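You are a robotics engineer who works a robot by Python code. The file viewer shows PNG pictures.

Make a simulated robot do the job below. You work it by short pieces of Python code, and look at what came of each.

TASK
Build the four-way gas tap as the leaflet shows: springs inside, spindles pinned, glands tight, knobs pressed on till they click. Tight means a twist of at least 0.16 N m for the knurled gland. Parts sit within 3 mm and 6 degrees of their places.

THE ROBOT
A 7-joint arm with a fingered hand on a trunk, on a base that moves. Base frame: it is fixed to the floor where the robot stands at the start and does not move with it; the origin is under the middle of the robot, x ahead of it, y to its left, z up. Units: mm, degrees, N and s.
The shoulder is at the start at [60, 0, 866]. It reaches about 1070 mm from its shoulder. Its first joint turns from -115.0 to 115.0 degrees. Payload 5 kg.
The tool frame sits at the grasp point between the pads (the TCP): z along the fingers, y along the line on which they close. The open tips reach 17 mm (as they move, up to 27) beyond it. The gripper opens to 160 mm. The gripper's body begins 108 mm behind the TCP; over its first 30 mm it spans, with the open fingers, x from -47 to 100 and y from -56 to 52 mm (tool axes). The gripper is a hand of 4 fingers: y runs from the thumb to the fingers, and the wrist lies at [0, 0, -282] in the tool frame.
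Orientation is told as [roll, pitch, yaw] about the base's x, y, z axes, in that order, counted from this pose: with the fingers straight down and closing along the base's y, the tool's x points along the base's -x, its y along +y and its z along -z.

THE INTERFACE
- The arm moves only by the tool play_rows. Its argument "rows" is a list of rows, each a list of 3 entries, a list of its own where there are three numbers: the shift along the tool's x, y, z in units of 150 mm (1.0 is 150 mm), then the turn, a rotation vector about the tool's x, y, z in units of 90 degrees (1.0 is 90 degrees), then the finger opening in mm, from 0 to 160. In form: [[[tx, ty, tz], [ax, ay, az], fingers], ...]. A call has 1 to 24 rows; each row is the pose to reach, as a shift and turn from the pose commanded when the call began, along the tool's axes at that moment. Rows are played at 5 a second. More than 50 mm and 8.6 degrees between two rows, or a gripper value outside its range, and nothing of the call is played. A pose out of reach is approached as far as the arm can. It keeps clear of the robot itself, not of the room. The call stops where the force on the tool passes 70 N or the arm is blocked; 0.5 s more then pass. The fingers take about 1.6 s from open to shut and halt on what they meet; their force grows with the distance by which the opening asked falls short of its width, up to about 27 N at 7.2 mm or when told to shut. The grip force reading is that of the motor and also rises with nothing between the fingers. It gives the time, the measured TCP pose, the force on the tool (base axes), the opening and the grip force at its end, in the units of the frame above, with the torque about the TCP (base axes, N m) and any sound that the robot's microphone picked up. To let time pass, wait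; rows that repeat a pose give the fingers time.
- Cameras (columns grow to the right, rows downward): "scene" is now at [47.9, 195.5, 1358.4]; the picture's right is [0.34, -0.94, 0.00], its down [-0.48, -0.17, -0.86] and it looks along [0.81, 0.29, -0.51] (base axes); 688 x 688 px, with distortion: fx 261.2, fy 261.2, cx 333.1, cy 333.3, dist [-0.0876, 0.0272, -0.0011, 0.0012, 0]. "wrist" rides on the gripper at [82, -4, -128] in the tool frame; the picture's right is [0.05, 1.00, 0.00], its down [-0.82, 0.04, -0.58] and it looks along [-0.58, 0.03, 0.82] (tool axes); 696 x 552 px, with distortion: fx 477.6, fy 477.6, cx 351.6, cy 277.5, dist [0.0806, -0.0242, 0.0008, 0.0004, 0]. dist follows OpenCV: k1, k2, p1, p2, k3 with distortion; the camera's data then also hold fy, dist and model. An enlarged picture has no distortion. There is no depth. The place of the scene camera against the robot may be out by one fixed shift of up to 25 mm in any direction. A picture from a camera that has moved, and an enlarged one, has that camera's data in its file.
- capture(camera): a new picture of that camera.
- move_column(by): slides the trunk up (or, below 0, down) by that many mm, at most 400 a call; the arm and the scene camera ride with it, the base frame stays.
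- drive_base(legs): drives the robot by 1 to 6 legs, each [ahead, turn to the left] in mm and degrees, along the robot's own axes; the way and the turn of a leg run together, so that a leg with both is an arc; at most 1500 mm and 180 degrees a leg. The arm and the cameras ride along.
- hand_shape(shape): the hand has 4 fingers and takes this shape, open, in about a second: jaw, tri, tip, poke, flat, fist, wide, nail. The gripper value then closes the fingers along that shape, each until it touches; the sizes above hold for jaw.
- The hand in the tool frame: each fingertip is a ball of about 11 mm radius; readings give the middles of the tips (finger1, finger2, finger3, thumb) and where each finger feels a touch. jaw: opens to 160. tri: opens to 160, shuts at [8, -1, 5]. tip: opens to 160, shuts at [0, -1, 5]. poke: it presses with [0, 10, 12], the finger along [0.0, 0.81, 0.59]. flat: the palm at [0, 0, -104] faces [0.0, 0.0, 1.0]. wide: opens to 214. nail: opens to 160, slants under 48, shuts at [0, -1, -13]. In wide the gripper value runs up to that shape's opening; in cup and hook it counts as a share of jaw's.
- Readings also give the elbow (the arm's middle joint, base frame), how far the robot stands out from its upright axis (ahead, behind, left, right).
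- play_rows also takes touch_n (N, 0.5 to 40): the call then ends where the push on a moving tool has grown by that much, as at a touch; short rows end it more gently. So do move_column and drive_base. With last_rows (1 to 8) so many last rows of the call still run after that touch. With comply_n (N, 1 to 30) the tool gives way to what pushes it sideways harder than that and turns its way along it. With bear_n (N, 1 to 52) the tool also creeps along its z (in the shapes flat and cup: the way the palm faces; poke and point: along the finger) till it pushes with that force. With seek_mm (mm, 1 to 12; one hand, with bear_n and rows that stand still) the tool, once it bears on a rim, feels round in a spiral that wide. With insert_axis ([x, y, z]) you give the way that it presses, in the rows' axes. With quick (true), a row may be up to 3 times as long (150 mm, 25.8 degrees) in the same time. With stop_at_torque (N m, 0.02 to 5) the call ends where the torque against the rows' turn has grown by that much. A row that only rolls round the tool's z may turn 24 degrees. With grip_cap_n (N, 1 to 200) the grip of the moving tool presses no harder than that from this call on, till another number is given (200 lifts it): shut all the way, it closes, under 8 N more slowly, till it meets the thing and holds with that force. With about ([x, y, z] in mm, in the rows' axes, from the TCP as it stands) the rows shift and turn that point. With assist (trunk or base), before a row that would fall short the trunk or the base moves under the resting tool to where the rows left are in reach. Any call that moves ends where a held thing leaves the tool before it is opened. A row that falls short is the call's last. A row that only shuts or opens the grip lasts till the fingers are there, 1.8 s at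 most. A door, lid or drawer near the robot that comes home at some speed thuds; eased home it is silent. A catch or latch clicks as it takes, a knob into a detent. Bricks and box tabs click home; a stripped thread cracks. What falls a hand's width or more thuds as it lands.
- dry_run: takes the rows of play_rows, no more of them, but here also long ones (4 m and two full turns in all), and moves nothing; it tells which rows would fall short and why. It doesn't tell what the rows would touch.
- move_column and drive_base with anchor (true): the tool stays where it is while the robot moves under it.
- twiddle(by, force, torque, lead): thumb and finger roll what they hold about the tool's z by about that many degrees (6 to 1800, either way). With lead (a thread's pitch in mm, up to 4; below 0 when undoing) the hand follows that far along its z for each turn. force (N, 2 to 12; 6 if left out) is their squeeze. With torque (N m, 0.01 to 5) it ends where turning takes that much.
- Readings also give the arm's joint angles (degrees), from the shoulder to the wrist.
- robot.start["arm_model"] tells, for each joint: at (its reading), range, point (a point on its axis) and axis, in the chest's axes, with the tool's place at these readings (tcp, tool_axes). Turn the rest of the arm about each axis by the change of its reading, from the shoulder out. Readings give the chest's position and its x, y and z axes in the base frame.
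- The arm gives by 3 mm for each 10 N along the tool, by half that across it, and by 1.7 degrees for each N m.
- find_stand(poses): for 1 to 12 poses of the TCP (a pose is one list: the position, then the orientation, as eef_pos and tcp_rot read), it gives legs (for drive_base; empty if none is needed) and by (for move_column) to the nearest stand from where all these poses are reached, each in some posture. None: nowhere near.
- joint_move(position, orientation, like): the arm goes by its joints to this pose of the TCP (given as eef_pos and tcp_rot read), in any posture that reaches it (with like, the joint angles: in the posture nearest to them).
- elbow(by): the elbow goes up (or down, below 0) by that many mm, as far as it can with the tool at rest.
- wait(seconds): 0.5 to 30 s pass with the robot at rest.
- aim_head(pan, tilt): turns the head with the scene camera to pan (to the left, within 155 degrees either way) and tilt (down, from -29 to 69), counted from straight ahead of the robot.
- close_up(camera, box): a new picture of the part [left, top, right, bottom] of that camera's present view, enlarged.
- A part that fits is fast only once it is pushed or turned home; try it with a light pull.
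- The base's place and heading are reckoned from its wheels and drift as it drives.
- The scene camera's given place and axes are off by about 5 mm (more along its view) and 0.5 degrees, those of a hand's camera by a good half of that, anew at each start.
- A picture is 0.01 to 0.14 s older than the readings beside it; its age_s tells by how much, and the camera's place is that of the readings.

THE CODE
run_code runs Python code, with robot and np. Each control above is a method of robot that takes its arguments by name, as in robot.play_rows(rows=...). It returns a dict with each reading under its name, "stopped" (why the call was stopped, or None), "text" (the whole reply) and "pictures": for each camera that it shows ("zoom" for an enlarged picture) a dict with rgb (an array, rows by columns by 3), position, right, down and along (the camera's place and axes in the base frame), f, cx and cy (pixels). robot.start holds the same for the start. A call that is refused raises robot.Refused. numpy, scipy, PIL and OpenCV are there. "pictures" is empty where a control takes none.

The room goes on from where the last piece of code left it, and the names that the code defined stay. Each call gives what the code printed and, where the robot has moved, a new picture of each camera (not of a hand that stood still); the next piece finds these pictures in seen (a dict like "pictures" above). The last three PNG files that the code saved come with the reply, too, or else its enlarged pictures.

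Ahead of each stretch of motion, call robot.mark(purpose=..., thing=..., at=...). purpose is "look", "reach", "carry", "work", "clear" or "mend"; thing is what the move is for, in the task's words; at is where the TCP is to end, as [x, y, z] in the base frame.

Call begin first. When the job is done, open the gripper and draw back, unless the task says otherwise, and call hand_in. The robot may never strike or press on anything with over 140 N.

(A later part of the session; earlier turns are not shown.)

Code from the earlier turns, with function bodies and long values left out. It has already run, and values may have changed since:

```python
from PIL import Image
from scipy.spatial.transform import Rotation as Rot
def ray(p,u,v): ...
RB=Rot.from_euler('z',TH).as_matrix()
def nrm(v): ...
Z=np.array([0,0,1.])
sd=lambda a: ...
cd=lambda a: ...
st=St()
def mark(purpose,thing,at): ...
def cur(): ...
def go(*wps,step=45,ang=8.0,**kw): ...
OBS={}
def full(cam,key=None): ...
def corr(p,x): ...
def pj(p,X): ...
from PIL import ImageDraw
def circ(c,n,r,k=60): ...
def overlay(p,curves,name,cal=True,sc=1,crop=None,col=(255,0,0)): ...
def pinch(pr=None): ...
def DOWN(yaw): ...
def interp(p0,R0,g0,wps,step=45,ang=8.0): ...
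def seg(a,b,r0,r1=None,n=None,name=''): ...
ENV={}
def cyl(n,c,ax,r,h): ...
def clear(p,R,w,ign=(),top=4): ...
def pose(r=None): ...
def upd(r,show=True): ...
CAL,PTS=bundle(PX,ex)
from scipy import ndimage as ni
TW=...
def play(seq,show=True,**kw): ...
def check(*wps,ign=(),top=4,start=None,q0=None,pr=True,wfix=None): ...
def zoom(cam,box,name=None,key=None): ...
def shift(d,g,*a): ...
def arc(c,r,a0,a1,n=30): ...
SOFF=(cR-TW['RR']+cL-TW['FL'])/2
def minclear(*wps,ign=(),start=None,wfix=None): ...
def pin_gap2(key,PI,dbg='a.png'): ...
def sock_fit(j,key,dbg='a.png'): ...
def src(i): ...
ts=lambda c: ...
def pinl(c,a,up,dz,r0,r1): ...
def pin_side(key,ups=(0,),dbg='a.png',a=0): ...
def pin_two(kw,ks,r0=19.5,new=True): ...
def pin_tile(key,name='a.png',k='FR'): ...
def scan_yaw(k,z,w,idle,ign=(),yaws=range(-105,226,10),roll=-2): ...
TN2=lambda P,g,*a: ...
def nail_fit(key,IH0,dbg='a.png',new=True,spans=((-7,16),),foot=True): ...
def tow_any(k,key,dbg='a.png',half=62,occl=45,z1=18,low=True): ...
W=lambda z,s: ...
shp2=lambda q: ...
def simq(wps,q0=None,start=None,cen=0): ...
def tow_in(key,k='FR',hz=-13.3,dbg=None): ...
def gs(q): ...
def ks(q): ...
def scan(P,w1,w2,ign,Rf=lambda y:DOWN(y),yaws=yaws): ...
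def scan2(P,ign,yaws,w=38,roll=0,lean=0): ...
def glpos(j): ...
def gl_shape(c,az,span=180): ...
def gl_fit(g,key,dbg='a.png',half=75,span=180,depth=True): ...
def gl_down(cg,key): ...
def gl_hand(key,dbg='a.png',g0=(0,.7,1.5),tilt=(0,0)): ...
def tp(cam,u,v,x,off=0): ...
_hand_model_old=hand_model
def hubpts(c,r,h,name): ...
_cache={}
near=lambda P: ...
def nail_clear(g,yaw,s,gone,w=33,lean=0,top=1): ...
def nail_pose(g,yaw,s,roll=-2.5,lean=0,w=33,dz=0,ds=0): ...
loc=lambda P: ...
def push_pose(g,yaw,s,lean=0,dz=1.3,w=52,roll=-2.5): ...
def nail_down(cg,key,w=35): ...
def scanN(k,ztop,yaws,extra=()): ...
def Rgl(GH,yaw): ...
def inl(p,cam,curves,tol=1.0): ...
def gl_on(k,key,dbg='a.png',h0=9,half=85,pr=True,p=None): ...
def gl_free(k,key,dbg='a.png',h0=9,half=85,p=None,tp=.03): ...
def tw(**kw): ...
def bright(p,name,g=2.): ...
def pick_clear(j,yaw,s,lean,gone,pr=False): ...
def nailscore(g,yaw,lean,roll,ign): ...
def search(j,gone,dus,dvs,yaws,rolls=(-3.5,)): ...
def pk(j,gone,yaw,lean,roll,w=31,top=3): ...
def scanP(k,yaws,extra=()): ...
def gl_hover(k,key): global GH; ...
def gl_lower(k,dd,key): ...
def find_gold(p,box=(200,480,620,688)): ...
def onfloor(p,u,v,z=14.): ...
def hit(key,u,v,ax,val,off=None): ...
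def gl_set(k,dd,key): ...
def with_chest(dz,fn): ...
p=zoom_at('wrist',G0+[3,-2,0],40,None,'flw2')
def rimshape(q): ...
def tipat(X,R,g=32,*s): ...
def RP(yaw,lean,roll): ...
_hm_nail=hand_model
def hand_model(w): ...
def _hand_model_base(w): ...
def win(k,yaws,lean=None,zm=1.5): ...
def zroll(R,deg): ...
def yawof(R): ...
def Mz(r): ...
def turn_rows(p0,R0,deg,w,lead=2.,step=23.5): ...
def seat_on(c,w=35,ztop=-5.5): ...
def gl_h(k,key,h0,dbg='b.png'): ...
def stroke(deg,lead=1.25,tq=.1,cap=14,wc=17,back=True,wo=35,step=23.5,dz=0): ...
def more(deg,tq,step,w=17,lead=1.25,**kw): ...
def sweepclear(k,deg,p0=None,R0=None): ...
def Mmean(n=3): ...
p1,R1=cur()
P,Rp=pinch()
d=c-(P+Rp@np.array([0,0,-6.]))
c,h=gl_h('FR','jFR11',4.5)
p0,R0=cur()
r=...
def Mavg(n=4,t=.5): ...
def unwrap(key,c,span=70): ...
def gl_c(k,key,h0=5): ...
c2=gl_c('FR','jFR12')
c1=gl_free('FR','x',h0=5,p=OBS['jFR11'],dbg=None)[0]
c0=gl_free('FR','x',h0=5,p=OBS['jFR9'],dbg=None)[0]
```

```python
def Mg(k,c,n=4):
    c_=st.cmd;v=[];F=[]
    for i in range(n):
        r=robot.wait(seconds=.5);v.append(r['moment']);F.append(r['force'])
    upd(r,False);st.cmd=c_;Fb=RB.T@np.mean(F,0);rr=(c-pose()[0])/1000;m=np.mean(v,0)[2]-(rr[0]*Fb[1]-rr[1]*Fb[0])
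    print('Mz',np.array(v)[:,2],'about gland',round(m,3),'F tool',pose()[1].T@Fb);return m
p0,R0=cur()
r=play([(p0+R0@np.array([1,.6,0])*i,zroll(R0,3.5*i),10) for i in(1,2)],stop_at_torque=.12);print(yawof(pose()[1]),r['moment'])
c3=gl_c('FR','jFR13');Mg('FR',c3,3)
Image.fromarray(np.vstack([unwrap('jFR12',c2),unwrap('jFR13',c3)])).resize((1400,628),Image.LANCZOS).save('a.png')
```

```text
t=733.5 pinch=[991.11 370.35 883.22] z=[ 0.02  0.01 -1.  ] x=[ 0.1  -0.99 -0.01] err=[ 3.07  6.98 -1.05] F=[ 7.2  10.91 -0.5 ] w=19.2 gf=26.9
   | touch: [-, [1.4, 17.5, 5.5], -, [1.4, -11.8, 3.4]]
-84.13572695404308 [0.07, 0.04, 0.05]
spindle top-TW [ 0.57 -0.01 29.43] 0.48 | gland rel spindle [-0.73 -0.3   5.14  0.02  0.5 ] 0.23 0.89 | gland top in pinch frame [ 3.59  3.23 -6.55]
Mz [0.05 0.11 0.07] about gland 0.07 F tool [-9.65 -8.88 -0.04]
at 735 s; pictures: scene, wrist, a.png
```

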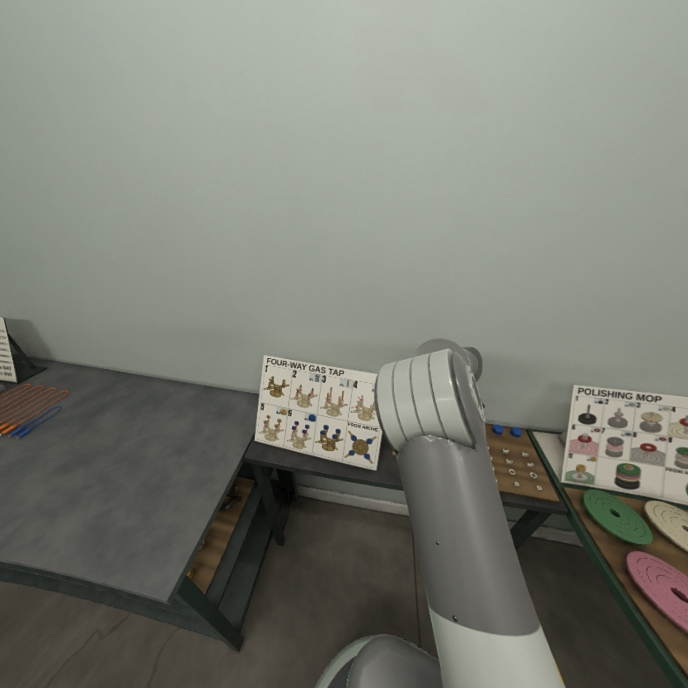

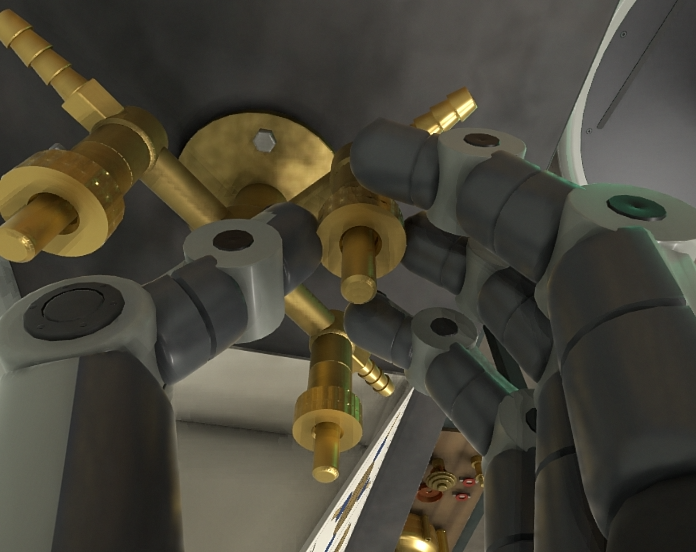

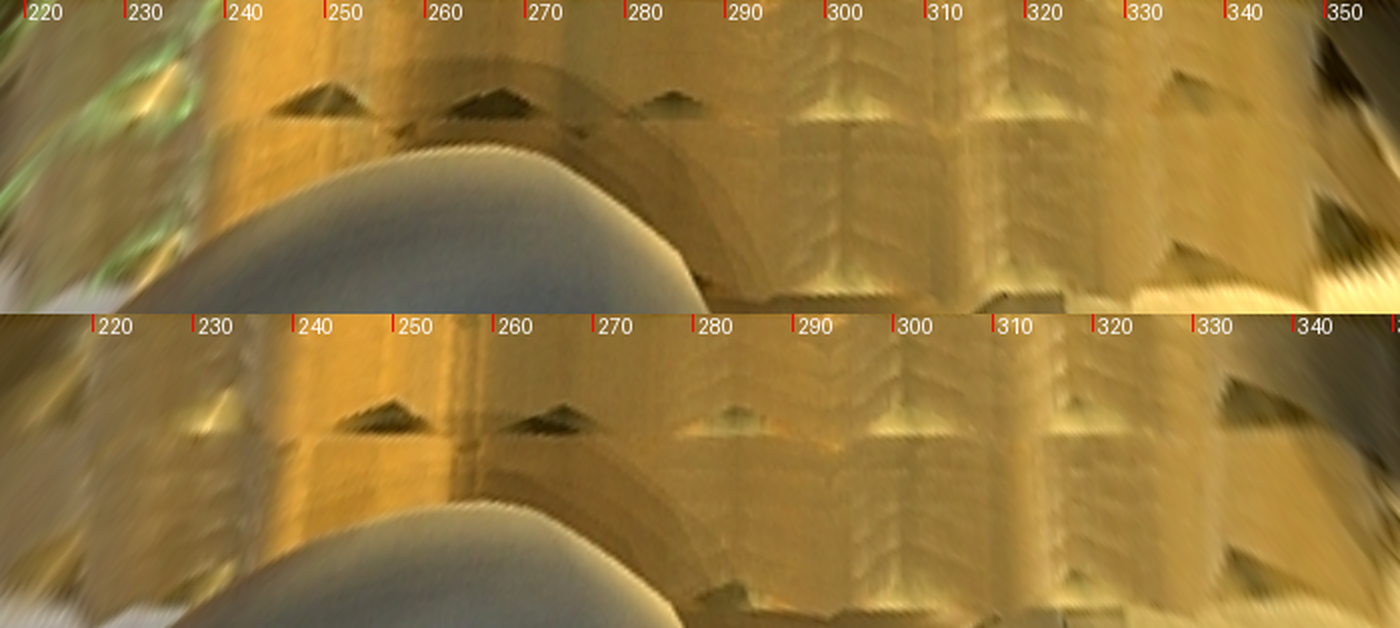

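```python
VO=np.array([15,-1.,5.2])
def vpose(k,yaw,zm=-1.,R=None):
    R=DOWN(yaw) if R is None else R;return TW[k]+Z*zm-R@VO,R
_hm_jaw=hand_model
def winV(k,yaws):
    out=[]
    for y in yaws:
        m=[]
        for w,idle in((18,95),(30,125)):
            st.idle=idle;m.append(clear(*vpose(k,y),w,('S'+k,'tow'+k,'pin'+k,'G'+k),1)[0])
        out.append((y,)+min(m))
    st.idle=125;return out
cyl('GFR',TW['FR']-Z*7,Z,14.5,12)
for k in('FR','FL','RR','RL'):
    print(k,[f'{y}:{d:.0f}{o[:4]}/{n[:6]}' for y,d,o,n in winV(k,range(-100,261,10))])
def winT(k,yaws,tv,w=34):
    Rt=Rot.from_rotvec(np.radians(tv)*np.array([1,0,0])).as_matrix();out=[]
    for y in yaws:
        m=[]
        for w_,idle in((23,95),(w,125)):
            st.idle=idle;m.append(clear(TW[k]+Z*.5+Rt@Z*5.2,Rt@DOWN(y),w_,('S'+k,'tow'+k,'pin'+k,'G'+k),1)[0])
        out.append((y,)+min(m))
    st.idle=125;return out
for tv in(4,6): print('FL tilt',tv,[f'{y}:{d:.0f}{o[:4]}/{n[:6]}' for y,d,o,n in winT('FL',range(-60,261,10),tv)])
```

```text
FR ['-100:12GFL/f3', '-90:16SRR/thumb', '-80:18GFL/f3', '-70:20hub/thumbn', '-60:21towb/f1', '-50:21towb/f1', '-40:20GFL/thumb', '-30:16SFL/thumb', '-20:13SFL/thumb', '-10:14SFL/thumb', '0:16SFL/thumb', '10:21towb/f1', '20:21towb/f1', '30:21towb/f1', '40:21towb/f1', '50:18GRR/f1', '60:14GRR/f1', '70:13GRR/f1', '80:15GRR/f1', '90:18GRR/finger', '100:15GRR/finger', '110:13GRR/f3', '120:5GRR/f3', '130:-2GRR/f3', '140:-4GRR/f3', '150:2GRR/f3', '160:8GRR/f3', '170:12GRR/f3', '180:17GRR/f3', '190:15GFL/finger', '200:13GFL/finger', '210:5GFL/f3', '220:-2GFL/f3', '230:-4GFL/f3', '240:2GFL/f3', '250:8GFL/f3', '260:12GFL/f3']
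FL ['-100:14leaf/f3', '-90:16SRL/thumb', '-80:19leaf/f3', '-70:21towb/f1', '-60:12leaf/thumb', '-50:2leaf/thumb', '-40:-4leaf/thumb', '-30:-4leaf/thumb', '-20:-1leaf/thumb', '-10:5leaf/thumb', '0:14leaf/thumb', '10:17GFR/finger', '20:14GFR/finger', '30:5leaf/cam', '40:-3leaf/cam', '50:-1leaf/cam', '60:4GFR/f3', '70:10GFR/f3', '80:13GFR/f3', '90:17GFR/f3', '100:15GRL/finger', '110:13GRL/f3', '120:5GRL/f3', '130:-2GRL/f3', '140:-4GRL/f3', '150:2GRL/f3', '160:6leaf/f1', '170:5leaf/finger', '180:2leaf/finger', '190:-4leaf/f3', '200:-12leaf/f3', '210:-7leaf/f3', '220:-3leaf/f3', '230:-3leaf/f3', '240:4leaf/f3', '250:10leaf/f3', '260:14leaf/f3']
RR ['-100:12GRL/f3', '-90:17GRL/f3', '-80:16GFR/finger', '-70:14GFR/f3', '-60:7GFR/f3', '-50:1GFR/f3', '-40:-0GFR/f3', '-30:4GFR/f3', '-20:4wall/cam', '-10:1wall/cam', '0:0wall/cam', '10:2wall/cam', '20:6wall/cam', '30:12wall/cam', '40:21wall/cam', '50:21towb/f1', '60:16SFR/thumb', '70:13SFR/thumb', '80:14SFR/thumb', '90:16SFR/thumb', '100:21towb/f1', '110:18wall/f3', '120:14wall/f3', '130:13wall/f3', '140:14wall/f3', '150:14GRL/f1', '160:9wall/box', '170:5wall/box', '180:4wall/box', '190:6wall/box', '200:10wall/box', '210:5GRL/f3', '220:-2GRL/f3', '230:-4GRL/f3', '240:2GRL/f3', '250:8GRL/f3', '260:12GRL/f3']
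RL ['-100:3leaf/palm', '-90:-4leaf/box', '-80:-12leaf/box', '-70:-4leaf/box', '-60:5GFL/f3', '-50:-2GFL/f3', '-40:-3GFL/f3', '-30:2GFL/f3', '-20:4wall/cam', '-10:1wall/cam', '0:0wall/cam', '10:2wall/cam', '20:6wall/cam', '30:5GRR/f3', '40:-2GRR/f3', '50:-3GRR/f3', '60:2GRR/f3', '70:8GRR/f3', '80:-2leaf/cam', '90:-14leaf/cam', '100:-21leaf/cam', '110:-9leaf/cam', '120:1leaf/cam', '130:13leaf/cam', '140:14wall/f3', '150:15wall/box', '160:9wall/box', '170:5wall/box', '180:4wall/box', '190:6wall/box', '200:10wall/box', '210:10leaf/palm', '220:2leaf/palm', '230:-3leaf/palm', '240:-4leaf/palm', '250:-1leaf/palm', '260:3leaf/palm']
FL tilt 4 ['-60:16GFR/f1', '-50:9GFR/f1', '-40:5GFR/f1', '-30:2leaf/thumb', '-20:0leaf/thumb', '-10:1leaf/thumb', '0:6leaf/thumb', '10:14leaf/thumb', '20:11GFR/f3', '30:6GFR/f3', '40:-6leaf/cam', '50:-6leaf/cam', '60:6leaf/cam', '70:11GRL/f1', '80:16GRL/f1', '90:16GRL/finger', '100:16GRL/finger', '110:11GRL/f3', '120:5leaf/f1', '130:1leaf/f1', '140:4leaf/f1', '150:9leaf/f1', '160:10leaf/finger', '170:10SFR/thumb', '180:6leaf/f3', '190:1leaf/f3', '200:3leaf/f3', '210:7leaf/f3', '220:8leaf/f3', '230:14leaf/f3', '240:21leaf/f3', '250:20SRL/thumb', '260:16SRL/thumb']
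FL tilt 6 ['-60:16GFR/f1', '-50:8GFR/f1', '-40:4GFR/f1', '-30:4leaf/thumb', '-20:3leaf/thumb', '-10:3leaf/thumb', '0:8leaf/thumb', '10:15SFR/finger', '20:9SFR/f3', '30:5GFR/f3', '40:-1leaf/cam', '50:-3leaf/cam', '60:6GRL/f1', '70:11GRL/f1', '80:16GRL/f1', '90:16GRL/finger', '100:16GRL/finger', '110:11GRL/f3', '120:6GRL/f3', '130:3leaf/f1', '140:6leaf/f1', '150:10leaf/f1', '160:12SFR/thumb', '170:7SFR/thumb', '180:6SFR/thumb', '190:3leaf/f3', '200:5leaf/f3', '210:8leaf/f3', '220:9leaf/f3', '230:15leaf/f3', '240:21hub/thumbn', '250:21SRL/thumb', '260:16SRL/thumb']
at 735 s; pictures: none, as the robot has not moved
```

```python
st.idle=125
p1,R1=cur();pc=TW['FR']+Z*4.2
rows=[(p1,R1,33)]
n_=6;y1=yawof(R1);pv,Rv=vpose('FR',50)
for i in range(1,n_+1):
    a_=i/n_;R_=zroll(R1,-(50-y1)*a_);rows.append((pc*a_+(p1)*(1-a_)-R_@(VO*[1,1,0])*a_,R_,33))
print(yawof(rows[-1][1]),rows[-1][0]-pv,min(clear(p_,R_,33,('SFR','towFR','pinFR','GFR'),1)[0] for p_,R_,_ in rows),[clear(p_,R_,33,(),1)[0] for p_,R_,_ in rows])
r=play(rows,grip_cap_n=200);print(r['joint angles'],r['fingertips'])
c=gl_c('FR','jFR14');p=OBS['jFR14'];print('gland top in tool frame',pose()[1].T@(c-pose()[0]))
_=gl_free('FR','x',h0=5,p=p,dbg='b.png')
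```

```text
49.999999999999986 [0. 0. 0.] (14.9, 'SRR', 'thumb') [(2.4, 'GFR', 'thumbtip'), (1.3, 'GFR', 'thumbtip'), (1.3, 'GFR', 'thumbtip'), (2.2, 'GFR', 'thumbtip'), (3.6, 'GFR', 'thumbtip'), (5.0, 'GFR', 'thumbtip'), (6.1, 'GFR', 'thumbtip')]
Traceback (most recent call last):
  File "code368", line 8, in <module>
    r=play(rows,grip_cap_n=200);print(r['joint angles'],r['fingertips'])
  File "code67", line 7, in play
    r=robot.play_rows(rows=torows(p0,R0,part),**kw);upd(r,show and (not seq or bool(r['stopped'])))
Refused: row 2 steps farther than a row can; nothing moved
at 735 s; pictures: scene, wrist
```

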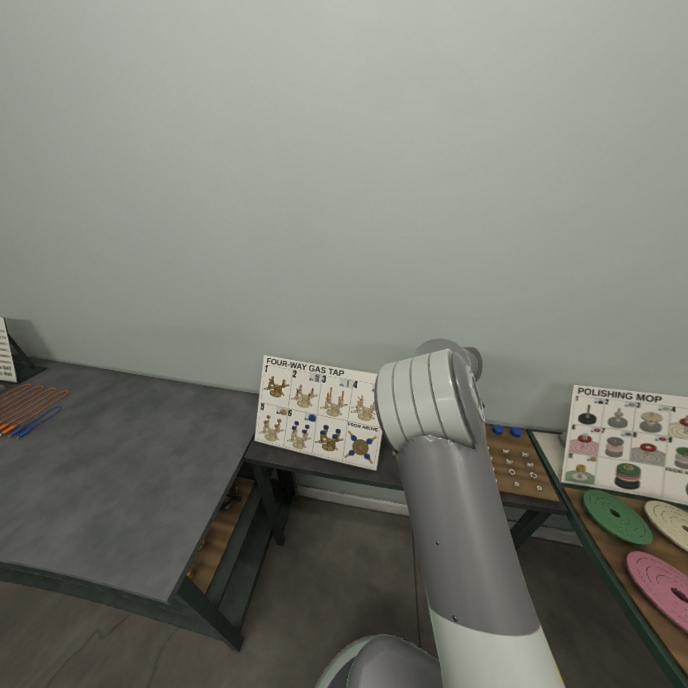

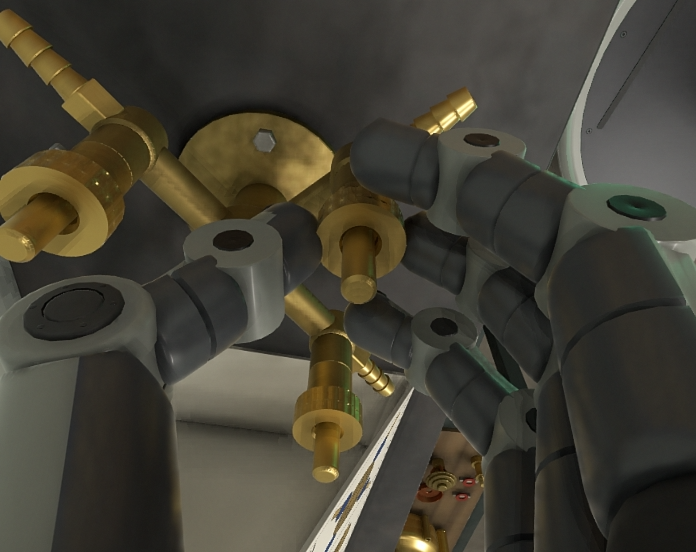

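```python
p1,R1=cur();pc=p1-R1@np.array([2,1.2,0])
rows=[(p1,R1,35),(pc,R1,35)]+turn_rows(pc,R1,-(34-yawof(R1)),35,lead=0)
rows+=interp(pc,rows[-1][1],35,[(pv,Rv,33)],8,8.2)
print([clear(p_,R_,35,(),1)[0][0] for p_,R_,_ in rows])
r=play(rows,grip_cap_n=200);print(r['joint angles'],r['fingertips'])
c=gl_c('FR','jFR14');p=OBS['jFR14'];print('gland top in tool frame',pose()[1].T@(c-pose()[0]))
_=gl_free('FR','x',h0=5,p=p,dbg='b.png')
```

```text
[3.4, 3.1, 3.5, 3.6, 3.3, 3.2, 3.2, 3.4, 3.5, 7.0]
t=739.8 pinch=[980.8  355.82 882.22] z=[-0.01  0.02 -1.  ] x=[0.64 0.77 0.01] err=[ 1.89  0.78 -1.38] F=[ 0.7  -0.44 -0.5 ] w=32.7 gf=0.0
[-17.2, 31.1, -15.6, 98.5, -5.6, 60.3, 11.8] [[30.2, 26.6, 6.1], [-0.4, 26.5, 7.0], [-30.3, 27.0, 6.5], [0.7, -28.8, 4.0]]
spindle top-TW [ 3.77  0.47 30.08] 0.49 | gland rel spindle [-0.81 -0.48  4.54 -0.56 -0.36] 0.23 0.94 | gland top in pinch frame [15.1   0.92 -7.41]
gland top in tool frame [15.1   0.35 -2.19]
spindle top-TW [ 3.77  0.47 30.08] 0.49 | gland rel spindle [-0.81 -0.48  4.54 -0.56 -0.36] 0.23 0.94 | gland top in pinch frame [15.1   0.92 -7.41]
at 740 s; pictures: scene, wrist, b.png
```

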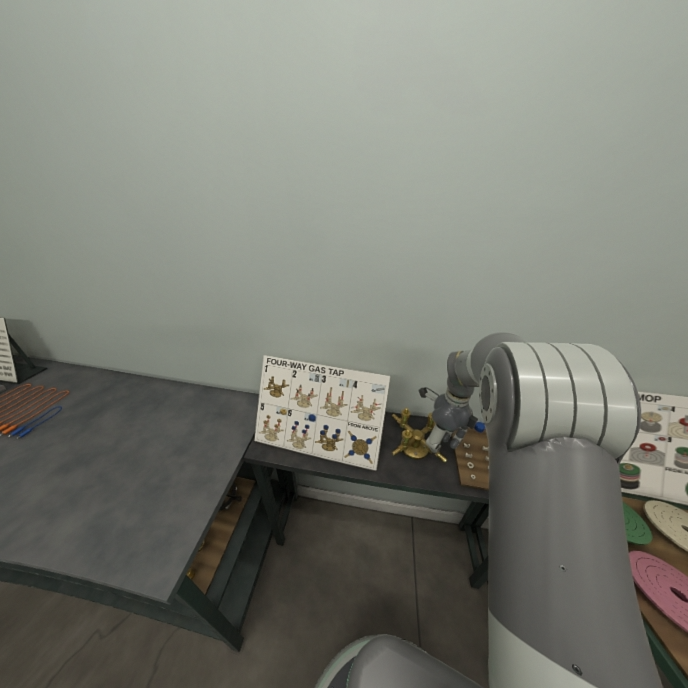

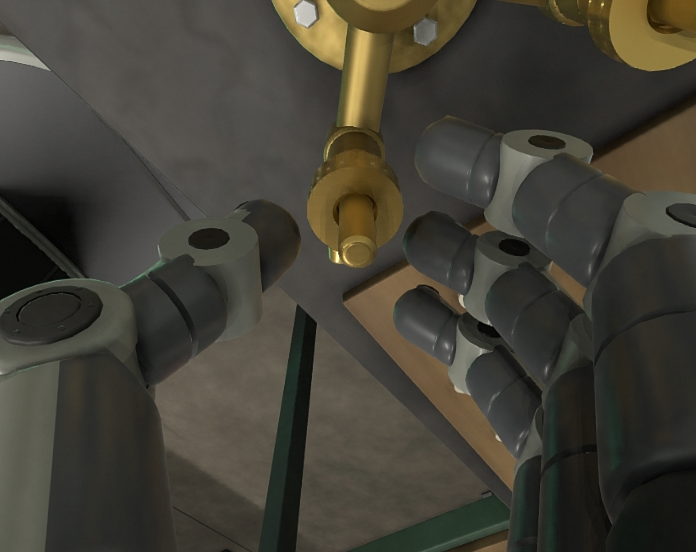

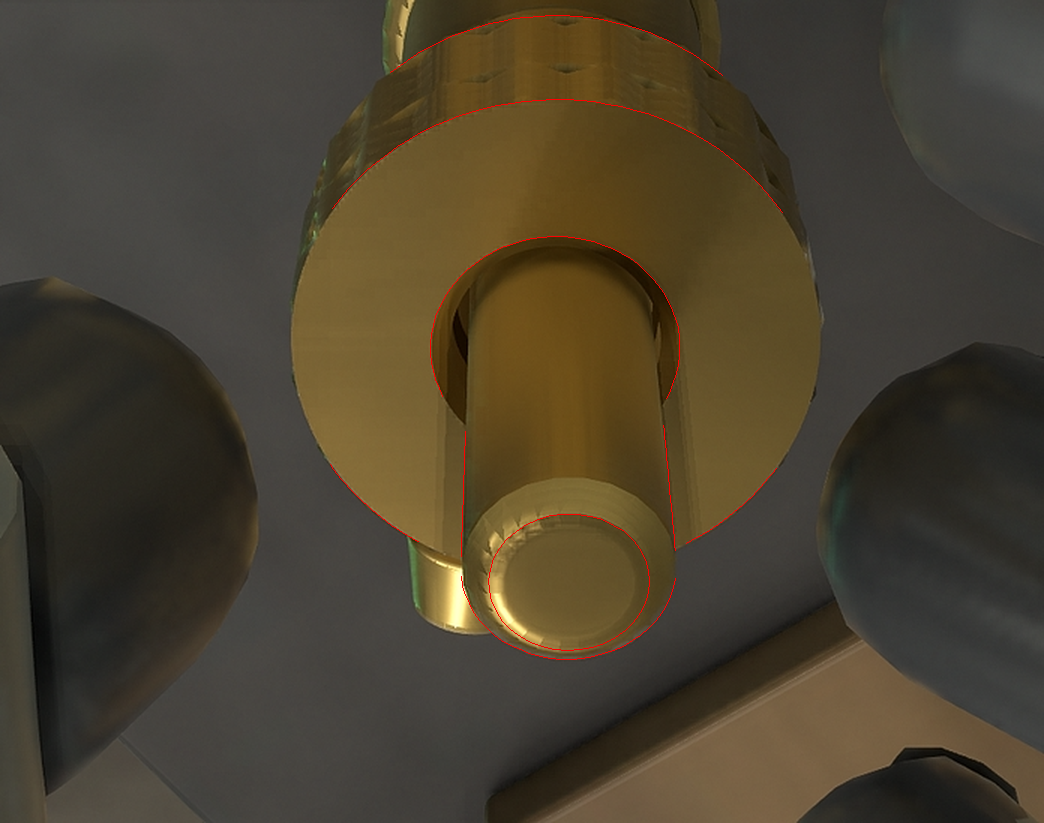

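```python
def twist(c,r):
    Fb=RB.T@np.array(r['force']);rr=(c-pose()[0])/1000;return r['moment'][2]-(rr[0]*Fb[1]-rr[1]*Fb[0]),pose()[1].T@Fb
def about_rows(p0,R0,off,deg,step,w):
    n=int(np.ceil(abs(deg)/step));X=p0+R0@off;return [(X-zroll(R0,deg*i/n)@off,zroll(R0,deg*i/n),w) for i in range(1,n+1)]
cV=c.copy();off=pose()[1].T@(c-pose()[0])*[1,1,0]
p0,R0=cur();r=play([(p0,R0,5)]);print(r['fingertips'],twist(cV,r))
ribs=[];c=gl_c('FR','jFR15');ribs.append(unwrap('jFR15',c))
for i in range(6):
    p0,R0=cur();r=play(about_rows(p0,R0,off,4,2,5),show=False);m,F=twist(cV,r)
    print(f"yaw {yawof(pose()[1]):.1f} M {m:.3f} raw {r['moment'][2]} F {F} w {r['grip_width']} gf {r['finger_force']} {r.get('touch')} {r.get('sound')}")
    if m>.23: break
c=gl_c('FR','jFR16');ribs.append(unwrap('jFR16',c));Image.fromarray(np.vstack(ribs)).resize((1400,628),Image.LANCZOS).save('a.png')
```

```text
t=740.9 pinch=[978.86 356.23 881.55] z=[-0.01  0.02 -1.  ] x=[0.64 0.77 0.01] err=[-0.05  1.2  -2.05] F=[-3.7  -0.07 -0.5 ] w=16.1 gf=27.7
   | mean force: [-1.25, -0.38, 0.08]
   | touch: [[26.6, 11.9, 5.1], [5.6, 11.1, 5.7], -, [6.1, -8.8, 2.8]]
[[30.0, 17.6, 6.2], [0.0, 16.5, 4.4], [-29.9, 8.9, 3.4], [-0.2, -16.6, 3.4]] (np.float64(-0.06964575659490133), array([-2.44, -2.79,  0.49]))
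spindle top-TW [ 3.32  1.21 30.28] 0.49 | gland rel spindle [-0.76 -0.46  4.64 -0.58 -0.35] 0.25 0.82 | gland top in pinch frame [16.35  1.81 -8.41]
yaw 46.4 M 0.028 raw 0.06 F [-5.87 -2.51 -0.11] w 14.2 gf 27.1 [[25.7, 11.7, 6.7], [6.2, 11.3, 5.5], None, [6.2, -9.2, 3.2]] None
yaw 42.3 M 0.157 raw 0.19 F [-7.19 -2.68  0.27] w 14.3 gf 27.0 [[24.7, 12.7, 6.2], [5.8, 10.2, 4.6], None, [6.6, -9.1, 3.0]] None
yaw 38.0 M 0.093 raw 0.12 F [-8.36 -1.82 -0.11] w 13.6 gf 26.9 [[25.5, 12.8, 5.5], [6.9, 8.3, 5.2], None, [7.0, -9.1, 1.8]] None
yaw 34.2 M 0.129 raw 0.15 F [-9.29 -2.02 -0.53] w 12.6 gf 27.3 [[26.5, 12.1, 6.1], [6.6, 8.5, 4.5], None, [6.8, -9.5, 1.8]] None
yaw 30.4 M 0.183 raw 0.2 F [-10.89  -1.54  -0.37] w 12.3 gf 26.9 [[26.1, 12.4, 5.6], [7.1, 8.7, 4.7], None, [7.5, -8.6, 2.3]] None
yaw 26.3 M 0.058 raw 0.06 F [-11.74  -0.12  -0.69] w 11.8 gf 25.9 [[26.9, 12.5, 6.4], [7.6, 7.0, 3.9], None, [7.8, -9.7, 1.3]] None
spindle top-TW [ 1.87  0.11 31.  ] 0.41 | gland rel spindle [-0.69 -0.28  4.94 -0.65 -0.01] 0.25 0.81 | gland top in pinch frame [20.06 -0.06 -8.68]
at 745 s; pictures: scene, wrist, a.png
```

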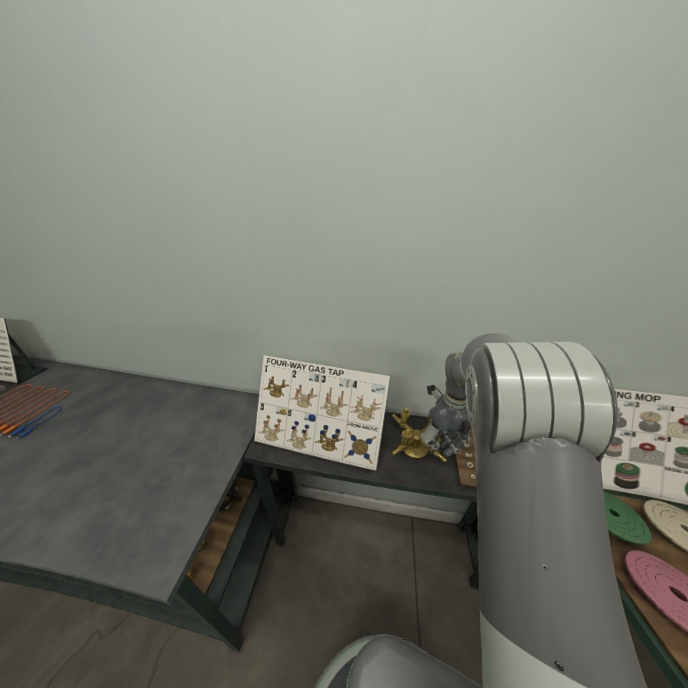

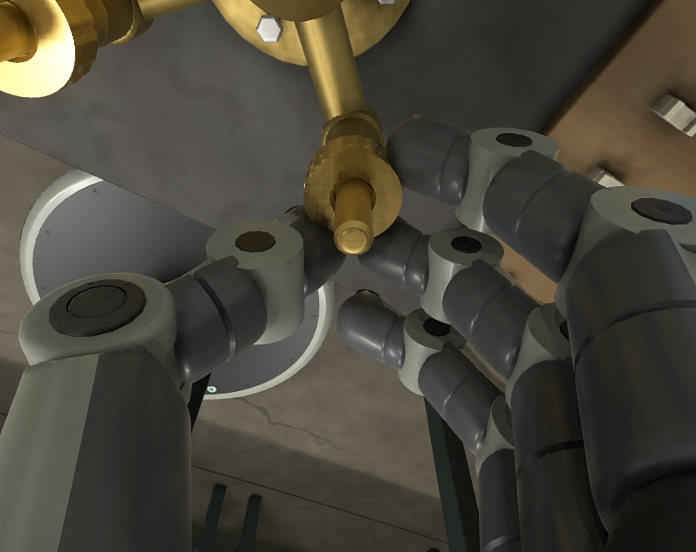

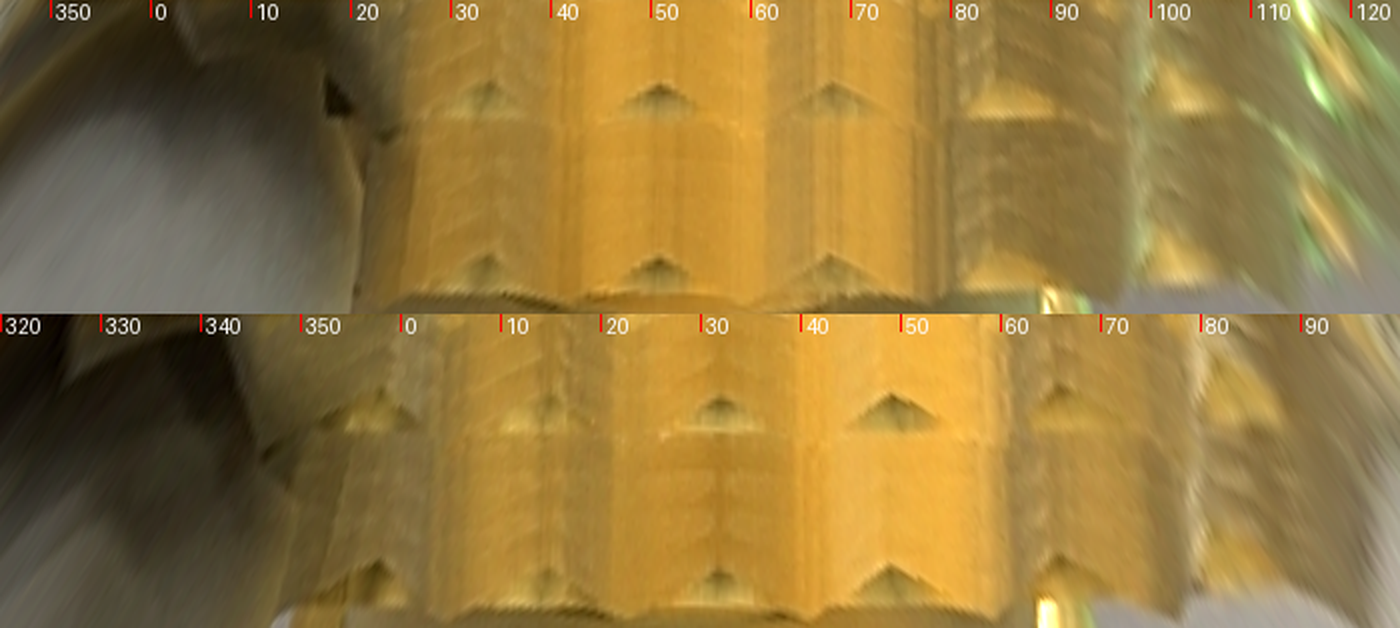

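```python
def ribphase(key,c=None,k='FR',N=21,h0=5):
    p=OBS[key];cam=corr(p,CAL)
    if c is None:
        import io,contextlib
        with contextlib.redirect_stdout(io.StringIO()): c=gl_free(k,'x',h0=h0,p=p,dbg=None)[0]
    vd=nrm(c-cam['position']);az=np.degrees(np.arctan2(-vd[1],-vd[0]));A=np.arange(az-34.3,az+34.3,.2)
    def row(zs):
        X=np.array([arc(c+Z*z,14.35,A[0],A[-1],len(A)) for z in zs]).reshape(-1,3);uv=pj(cam,X)
        return ni.map_coordinates(p['rgb'].astype(float).mean(2),[uv[:,1],uv[:,0]],order=1).reshape(len(zs),-1).mean(0)
    a=row(np.arange(-3.9,-4.7,-.1));b=(row(np.arange(-2.2,-2.8,-.1))+row(np.arange(-5.4,-6,-.1)))/2
    s=np.minimum(np.abs(a-b)/(b+10),.25);z=(s*np.exp(1j*np.radians(A)*N)).sum()/s.sum()
    return round(np.degrees(np.angle(z))/N%(360/N),1),round(abs(z),2)
for key in('jFR7','jFR8','jFR9','jFR10','jFR11','jFR12','jFR13','jFR14','jFR15','jFR16'):
    print(key,round(yawof(OBS[key]['tcp'][1])),[ribphase(key,N=N) for N in(21,)])
for key in('gl0_on2','gl0_pre','gl0_t1','jFR0','jFR1'): print(key,round(yawof(OBS[key]['tcp'][1])),ribphase(key,h0=9))
```

```text
jFR7 -142 [(np.float64(10.9), np.float64(0.53))]
jFR8 -173 [(np.float64(9.2), np.float64(0.5))]
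jFR9 -48 [(np.float64(13.9), np.float64(0.49))]
jFR10 -48 [(np.float64(13.8), np.float64(0.46))]
jFR11 -48 [(np.float64(13.8), np.float64(0.43))]
jFR12 -78 [(np.float64(10.3), np.float64(0.5))]
jFR13 -84 [(np.float64(9.6), np.float64(0.45))]
jFR14 50 [(np.float64(16.1), np.float64(0.39))]
jFR15 50 [(np.float64(16.8), np.float64(0.38))]
jFR16 26 [(np.float64(14.5), np.float64(0.44))]
gl0_on2 -122 (np.float64(12.0), np.float64(0.45))
gl0_pre -122 (np.float64(11.9), np.float64(0.46))
gl0_t1 -156 (np.float64(14.8), np.float64(0.46))
jFR0 -120 (np.float64(16.4), np.float64(0.51))
jFR1 -120 (np.float64(16.5), np.float64(0.47))
at 745 s; pictures: none, as the robot has not moved
```

```python
mark('clear','gland',TW['FR']+Z*60)
p0,R0=cur();st.idle=125
wps=[(p0+Z*22+R0[:,0]*3,R0,33,22),(p0+Z*58+R0[:,0]*8,zroll(R0,-10),33,30)]
print(minclear(*wps,ign=('GFR',)))
r=play([(p0,R0,33)]+interp(p0,R0,33,wps));print(r['fingertips'])
pw=full('wrist','jawopen');bright(pw,'a.png',1.5)
```

```text
(10.7, 'towFR', 'fingertip')
t=748.2 pinch=[984.08 364.5  941.09] z=[-0.01  0.02 -1.  ] x=[0.81 0.59 0.  ] err=[ 1.62  0.79 -0.51] F=[0.88 0.77 0.7 ] w=33.9 gf=0.0
[[29.9, 27.4, 6.2], [-0.5, 26.8, 5.6], [-29.9, 26.4, 6.6], [0.4, -29.4, 4.1]]
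at 748 s; pictures: scene, wrist, a.png
```

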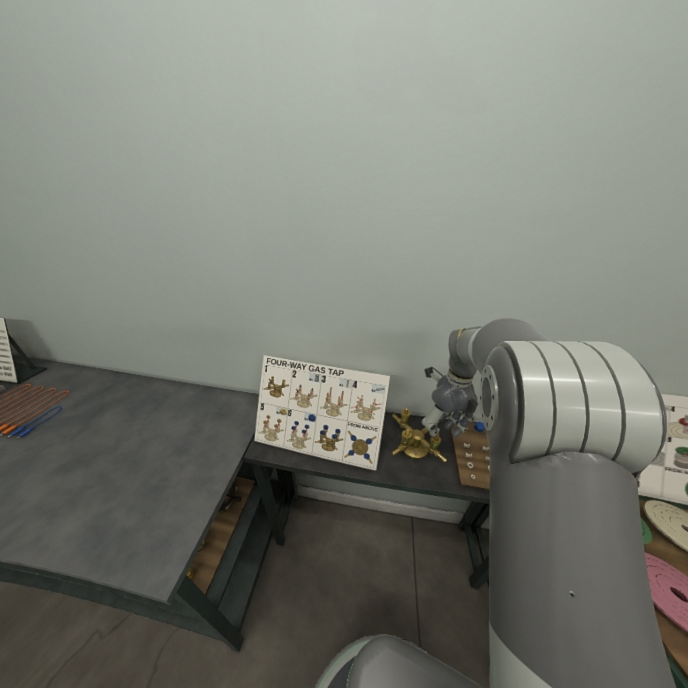

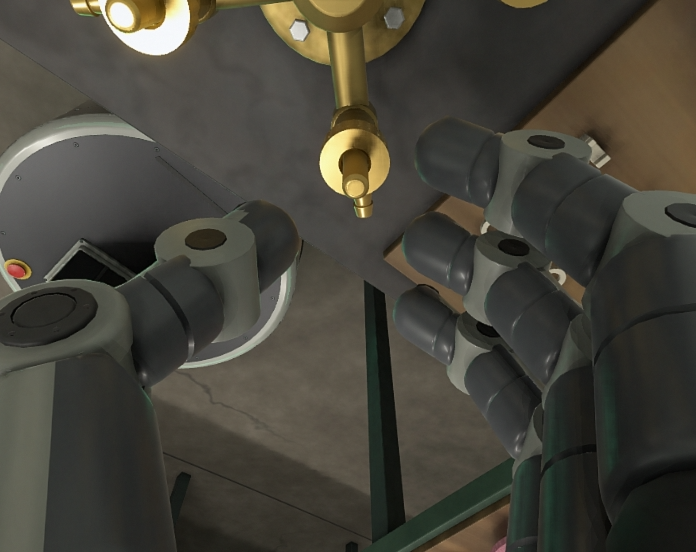

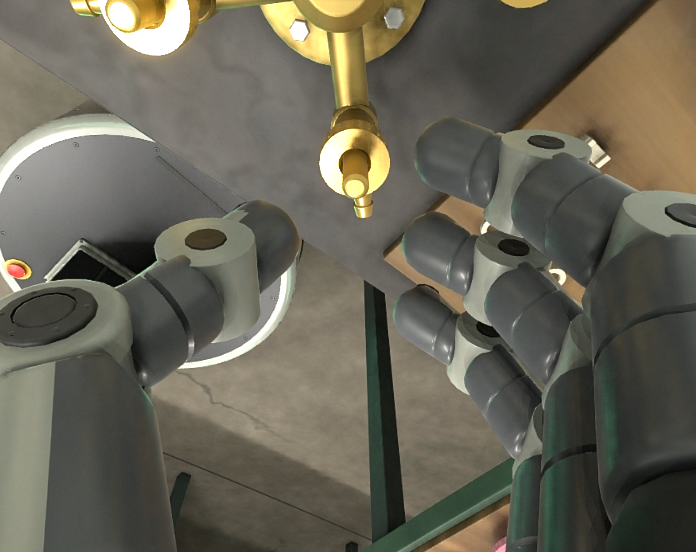

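```python
cw=corr(pw,CAL);p0_,R0_=pw['tcp']
def tpx(u,v,x):
    o,d=ray(cw,u,v);o=R0_.T@(o-p0_);d=R0_.T@d;return (o+d*(x-o[0])/d[0]).round(1)
for h in(10,11,12,13):
    print(h,'f1 small hub',tpx(546,142,30+h),'f2 small hub',tpx(514,247,h),'f3',tpx(489,329,-30+h),'edge',tpx(501,137,30+h),tpx(592,151,30+h))
for h in(11,12,13,14):
    print(h,'f1 big hub',tpx(690,216,30+h),'edge',tpx(622,203,30+h),'| thumb small',tpx(205,239,h),tpx(155,245,h),'big',tpx(50,309,h+3),tpx(128,305,h+3))
# leaflet edge in earlier wrist views
E=np.array([[924,533,780],[1072,523,1044.]])
print([k for k in OBS if OBS[k].get('cam')=='wrist' and OBS[k]['rgb'].shape[1]==696][-5:])
p=full('scene');z=zoom('scene',[345,355,425,475],None,'leafedge');overlay(z,[np.linspace(E[0]+SOFF,E[1]+SOFF,5),circ(TW['FL']+Z*29.5+SOFF,Z,5),circ(TW['RL']+Z*29.5+SOFF,Z,5)],'b.png',sc=1.4)
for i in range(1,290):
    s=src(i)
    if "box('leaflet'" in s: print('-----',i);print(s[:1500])
```

```text
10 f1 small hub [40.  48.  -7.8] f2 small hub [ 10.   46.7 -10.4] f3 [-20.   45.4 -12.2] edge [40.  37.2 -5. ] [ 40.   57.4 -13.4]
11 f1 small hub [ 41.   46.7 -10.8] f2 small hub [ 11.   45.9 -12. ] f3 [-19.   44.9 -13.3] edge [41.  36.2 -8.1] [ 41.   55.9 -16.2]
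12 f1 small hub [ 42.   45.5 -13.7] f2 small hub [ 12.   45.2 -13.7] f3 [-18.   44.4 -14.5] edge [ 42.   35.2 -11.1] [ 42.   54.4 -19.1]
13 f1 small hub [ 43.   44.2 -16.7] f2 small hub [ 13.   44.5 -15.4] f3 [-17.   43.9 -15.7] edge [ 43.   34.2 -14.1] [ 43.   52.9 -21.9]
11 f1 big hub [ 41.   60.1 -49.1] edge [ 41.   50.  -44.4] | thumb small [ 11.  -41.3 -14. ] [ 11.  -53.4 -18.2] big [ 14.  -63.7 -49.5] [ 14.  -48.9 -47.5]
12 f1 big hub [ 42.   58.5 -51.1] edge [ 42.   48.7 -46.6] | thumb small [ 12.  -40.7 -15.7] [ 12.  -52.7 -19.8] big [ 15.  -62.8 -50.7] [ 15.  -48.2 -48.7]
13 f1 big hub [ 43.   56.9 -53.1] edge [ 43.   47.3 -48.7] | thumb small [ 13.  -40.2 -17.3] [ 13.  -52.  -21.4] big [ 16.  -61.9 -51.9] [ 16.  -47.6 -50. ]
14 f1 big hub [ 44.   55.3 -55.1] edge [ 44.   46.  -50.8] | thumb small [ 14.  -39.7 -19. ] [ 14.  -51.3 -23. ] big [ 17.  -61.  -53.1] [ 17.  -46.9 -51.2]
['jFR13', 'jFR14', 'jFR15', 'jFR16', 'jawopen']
at 748 s; pictures: b.png
```

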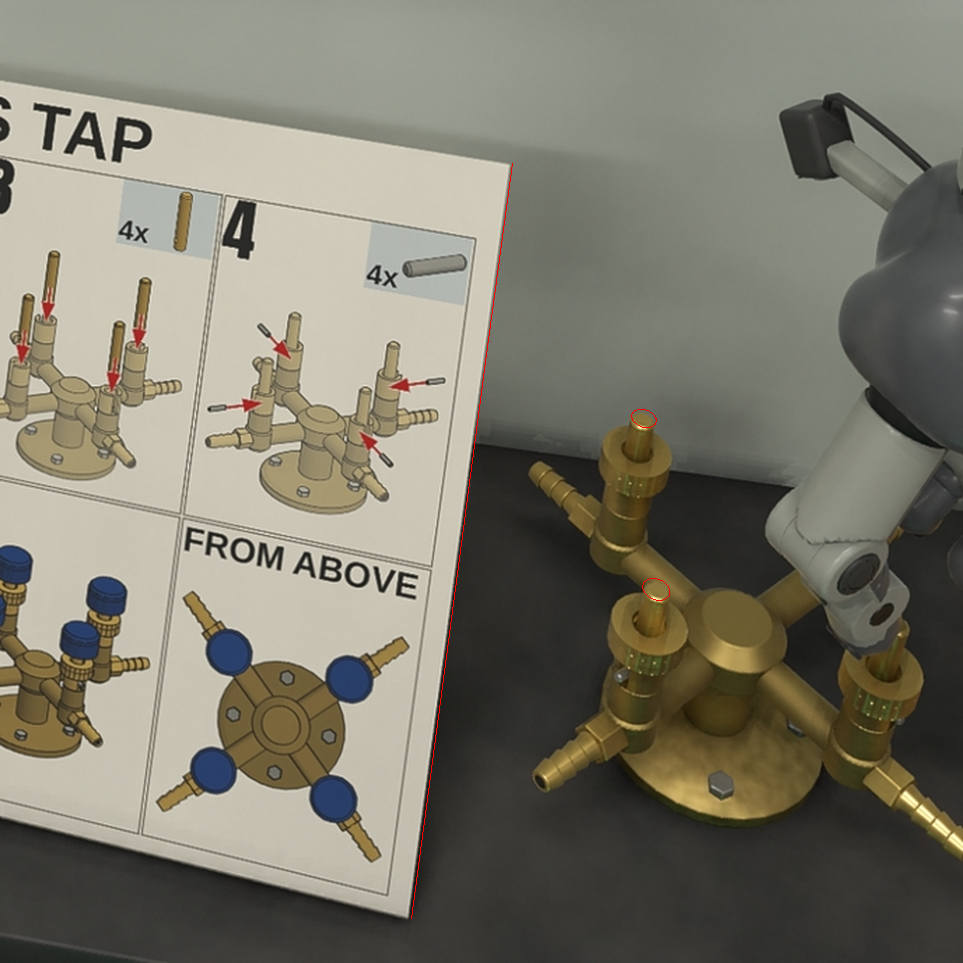

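```python
def hubp(c,r,h,name):
    a=np.arange(0,360,20);return [(np.array([c[0]+x,c[1]+r*cd(b),c[2]+r*sd(b)]),0.,name) for b in a for x in np.linspace(-h,h,5)]
def finger_pts(x,w,name):
    ft=np.array([x,10.6+w/2,6.]);fd=np.array([x,30.2+.45*w,-13.7]);fm=np.array([x,51.7+.2*w,-51.])
    return [(ft,11,name+'tip')]+[(ft+[s,-2,12],2,name+'nail') for s in(-3,3)]+seg(ft,fd,10.5,name=name)+hubp(fd,11,12,name+'hub')+seg(fd,fm,10.5,name=name)+hubp(fm,12.3,12.7,name+'big')+seg(fm,[x,33,-108],12,name=name+'prox')
def thumb_pts(w):
    tt=np.array([0,-12.8-w/2,4.]);td=np.array([0,-23.8-w/2,-15.7]);tm=np.array([0,-52-.3*w,-52.])
    return [(tt,12.5,'thumbtip'),(tt+[0,-7,7],5.5,'thumbnail')]+[(tt+[s,-3.5,13],2,'thumbnail') for s in(-3,3)]+seg(tt,td,12.3,name='thumb')+hubp(td,12.7,12.5,'thumbhub')+seg(td,tm,12.5,name='thumb')+hubp(tm,16,16,'thumbbig')+seg(tm,[0,-35,-108],15,name='thumbprox')
_hm_prev=_hm_nail
def hand_model(w):
    if st.shape=='nail': return _hm_prev(w)
    key=('v2',st.shape,round(w,1),st.idle)
    if key in _cache: return _cache[key]
    s=st.shape;st.shape='tip'
    try: C_,r_,nm=_hand_model_old(max(w,.1))
    finally: st.shape=s
    drop=('thumb','finger')+(('f1','f3') if s=='jaw' else ())
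    keep=[i for i,n in enumerate(nm) if not n.startswith(drop)]
    S=thumb_pts(w)+finger_pts(0,w,'f2')
    if s=='jaw':
        for wo in((w,) if st.idle>=125 else (w,6)): S+=finger_pts(30,wo,'f1')+finger_pts(-30,wo,'f3')
    _cache[key]=(np.r_[C_[keep],[a[0] for a in S]],np.r_[r_[keep],[a[1] for a in S]],[nm[i] for i in keep]+[a[2] for a in S]);return _cache[key]
def tiltR(t,az): return Rot.from_rotvec(np.radians(t)*np.array([-sd(az),cd(az),0])).as_matrix()   # hand leans toward azimuth az
FAR=[k for k in ENV if k[:3] in('soc','cup','crA','crB','kno','dis','gre','leg','gle','gra','rai','ski','flo','mop','boa')]
def winT(k,yaws,t,az,zm,w=33):
    Rt=tiltR(t,az);st.idle=125;return [(y,)+clear(TW[k]+Z*zm+Rt@Z*5.2,Rt@DOWN(y),w,['S'+k,'tow'+k,'pin'+k,'G'+k]+FAR,1)[0] for y in yaws]
res=[]
for t in(5,7,9):
    for az in(200,215,230,245):
        o=[min(winT('FL',range(66,252,4),t,az,zm),key=lambda a:a[1]) for zm in(4,0)];res.append((min(o[0][1],o[1][1]),t,az,o))
for r_ in sorted(res,reverse=True)[:6]: print(r_)
for k,yy in(('FR',range(-100,261,10)),('RR',range(30,261,10)),('RL',range(110,261,10))): print(k,[f'{y}:{d:.0f}{o[:4]}/{n[:6]}' for y,d,o,n in winT(k,yy,0,0,0)])
```

```text
(5.1, 9, 245, [(126, 5.8, 'leaflet', 'f1big'), (190, 5.1, 'leaflet', 'f3big')])
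(4.5, 9, 230, [(186, 5.5, 'leaflet', 'f3big'), (126, 4.5, 'leaflet', 'f1big')])
(3.6, 9, 215, [(186, 4.1, 'leaflet', 'f3big'), (126, 3.6, 'leaflet', 'f1big')])
(2.7, 7, 245, [(126, 3.3, 'leaflet', 'f1big'), (190, 2.7, 'leaflet', 'f3big')])
(2.1, 7, 230, [(126, 2.8, 'leaflet', 'f1big'), (190, 2.1, 'leaflet', 'f3big')])
(1.7, 9, 200, [(186, 2.3, 'leaflet', 'f3big'), (186, 1.7, 'leaflet', 'f3big')])
FR ['-100:18SRR/thumbb', '-90:19SRR/thumbb', '-80:18SRR/thumbb', '-70:20SRR/thumbb', '-60:22hub/thumbn', '-50:22hub/thumbn', '-40:22hub/thumbn', '-30:22hub/thumbn', '-20:20SFL/thumbb', '-10:18SFL/thumbb', '0:19SFL/thumbb', '10:18SFL/thumbb', '20:20SFL/thumbb', '30:19GRR/f1hub', '40:11GRR/f1hub', '50:6GRR/f1hub', '60:8GRR/f1hub', '70:14GRR/f1hub', '80:17GRR/f1hub', '90:19GRR/f2hub', '100:17GRR/f3hub', '110:14GRR/f3hub', '120:8GRR/f3hub', '130:6GRR/f3hub', '140:6GFL/f1hub', '150:8GFL/f1hub', '160:14GFL/f1hub', '170:18GFL/f1hub', '180:19GFL/f2hub', '190:18GFL/f3hub', '200:14GFL/f3hub', '210:8GFL/f3hub', '220:6GFL/f3hub', '230:11GFL/f3hub', '240:19GFL/f3hub', '250:19SRR/thumbb', '260:18SRR/thumbb']
RR ['30:-0wall/cam', '40:10wall/cam', '50:21wall/f1big', '60:20wall/f1big', '70:19SFR/thumbb', '80:18SFR/thumbb', '90:19SFR/thumbb', '100:18SFR/thumbb', '110:20SFR/thumbb', '120:19GRL/f1hub', '130:11GRL/f1hub', '140:5GRL/f1hub', '150:7GRL/f1hub', '160:13GRL/f1hub', '170:17GRL/f1hub', '180:18GRL/f2hub', '190:17GRL/f3hub', '200:13GRL/f3hub', '210:7GRL/f3hub', '220:5GRL/f3hub', '230:9GFR/f1hub', '240:10GFR/f1hub', '250:16GFR/f1hub', '260:19GFR/f1hub']
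RL ['110:-3leaf/cam', '120:10leaf/cam', '130:10leaf/palm', '140:7leaf/palm', '150:8leaf/palm', '160:10leaf/palm', '170:14leaf/palm', '180:12leaf/f1big', '190:12leaf/f1big', '200:14leaf/palm', '210:10leaf/palm', '220:7leaf/palm', '230:6GFL/f1hub', '240:8GFL/f1hub', '250:10leaf/f3big', '260:8leaf/box']
at 748 s; pictures: none, as the robot has not moved
```

```python
for t,az in((10,245),(10,255),(10,265)): print(t,az,[min(winT('FL',range(64,252,3),t,az,zm),key=lambda a:a[1]) for zm in(4,0)])
Rt=tiltR(10,252);st.idle=125
p0,R0=cur();rows=turn_rows(p0,R0,-164,33,lead=0)
pF=lambda z:TW['FL']+Z*z+Rt@Z*5.2
wps=[(np.array([986,410,950.]),tiltR(6,252)@DOWN(232),34,20),(pF(52),Rt@DOWN(250),34,20),(pF(27),Rt@DOWN(250),34,13)]
print(min(clear(p_,R_,33,(),1)[0] for p_,R_,_ in rows));q=with_chest(0,lambda:simq([r_+(45,) for r_ in rows])[0][-1]);check(*wps,start=rows[-1][:2],q0=q,top=5)
if minclear(*wps,start=rows[-1][:2])[0]>5:
    mark('reach','gland',TW['FL']+Z*3)
    r=play(rows+interp(p0,rows[-1][1],33,wps));print(r['joint angles'],r['elbow'])
    c,h=gl_h('FL','jFL0',9.8)
```

```text
10 245 [(187, 7.3, 'leaflet', 'f3big'), (169, 4.9, 'SFR', 'thumbbig')]
10 255 [(127, 7.0, 'leaflet', 'f1big'), (193, 4.0, 'SFR', 'thumbbig')]
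10 265 [(127, 6.6, 'leaflet', 'f1big'), (166, 3.6, 'SFR', 'thumbbig')]
(18.1, 'SFR', 'f2nail')
clear [(10.0, 'GFL', 'f2nail', 21), (11.6, 'SFL', 'f2tip', 21), (17.5, 'SFR', 'thumbnail', 5), (19.0, 'towFL', 'f2nail', 21), (27.2, 'pinFL', 'f2nail', 21)] of 21 | arm (144.3, 'wall') q [  11.   30.   27.   99.  -21.   59. -168.] margin 3 ikerr 0.0
t=752.0 pinch=[990.08 456.62 911.16] z=[ 0.07  0.17 -0.98] x=[-0.34 -0.92 -0.18] err=[ 1.11  2.47 -0.44] F=[-0.17  1.11 -0.2 ] w=34.2 gf=0.1
[11.2, 30.2, 28.2, 98.9, -20.9, 58.5, -168.2] [507.8, 513.1, 1387.8]
spindle top-TW [ 0.29  0.44 30.01] 0.5 | gland rel spindle [ 0.02  0.2  10.18  0.34  0.61] 0.29 0.9 | gland top in pinch frame [ 4.9   0.97 15.22]
   concentric height 10.43
at 752 s; pictures: scene, wrist, b.png
```

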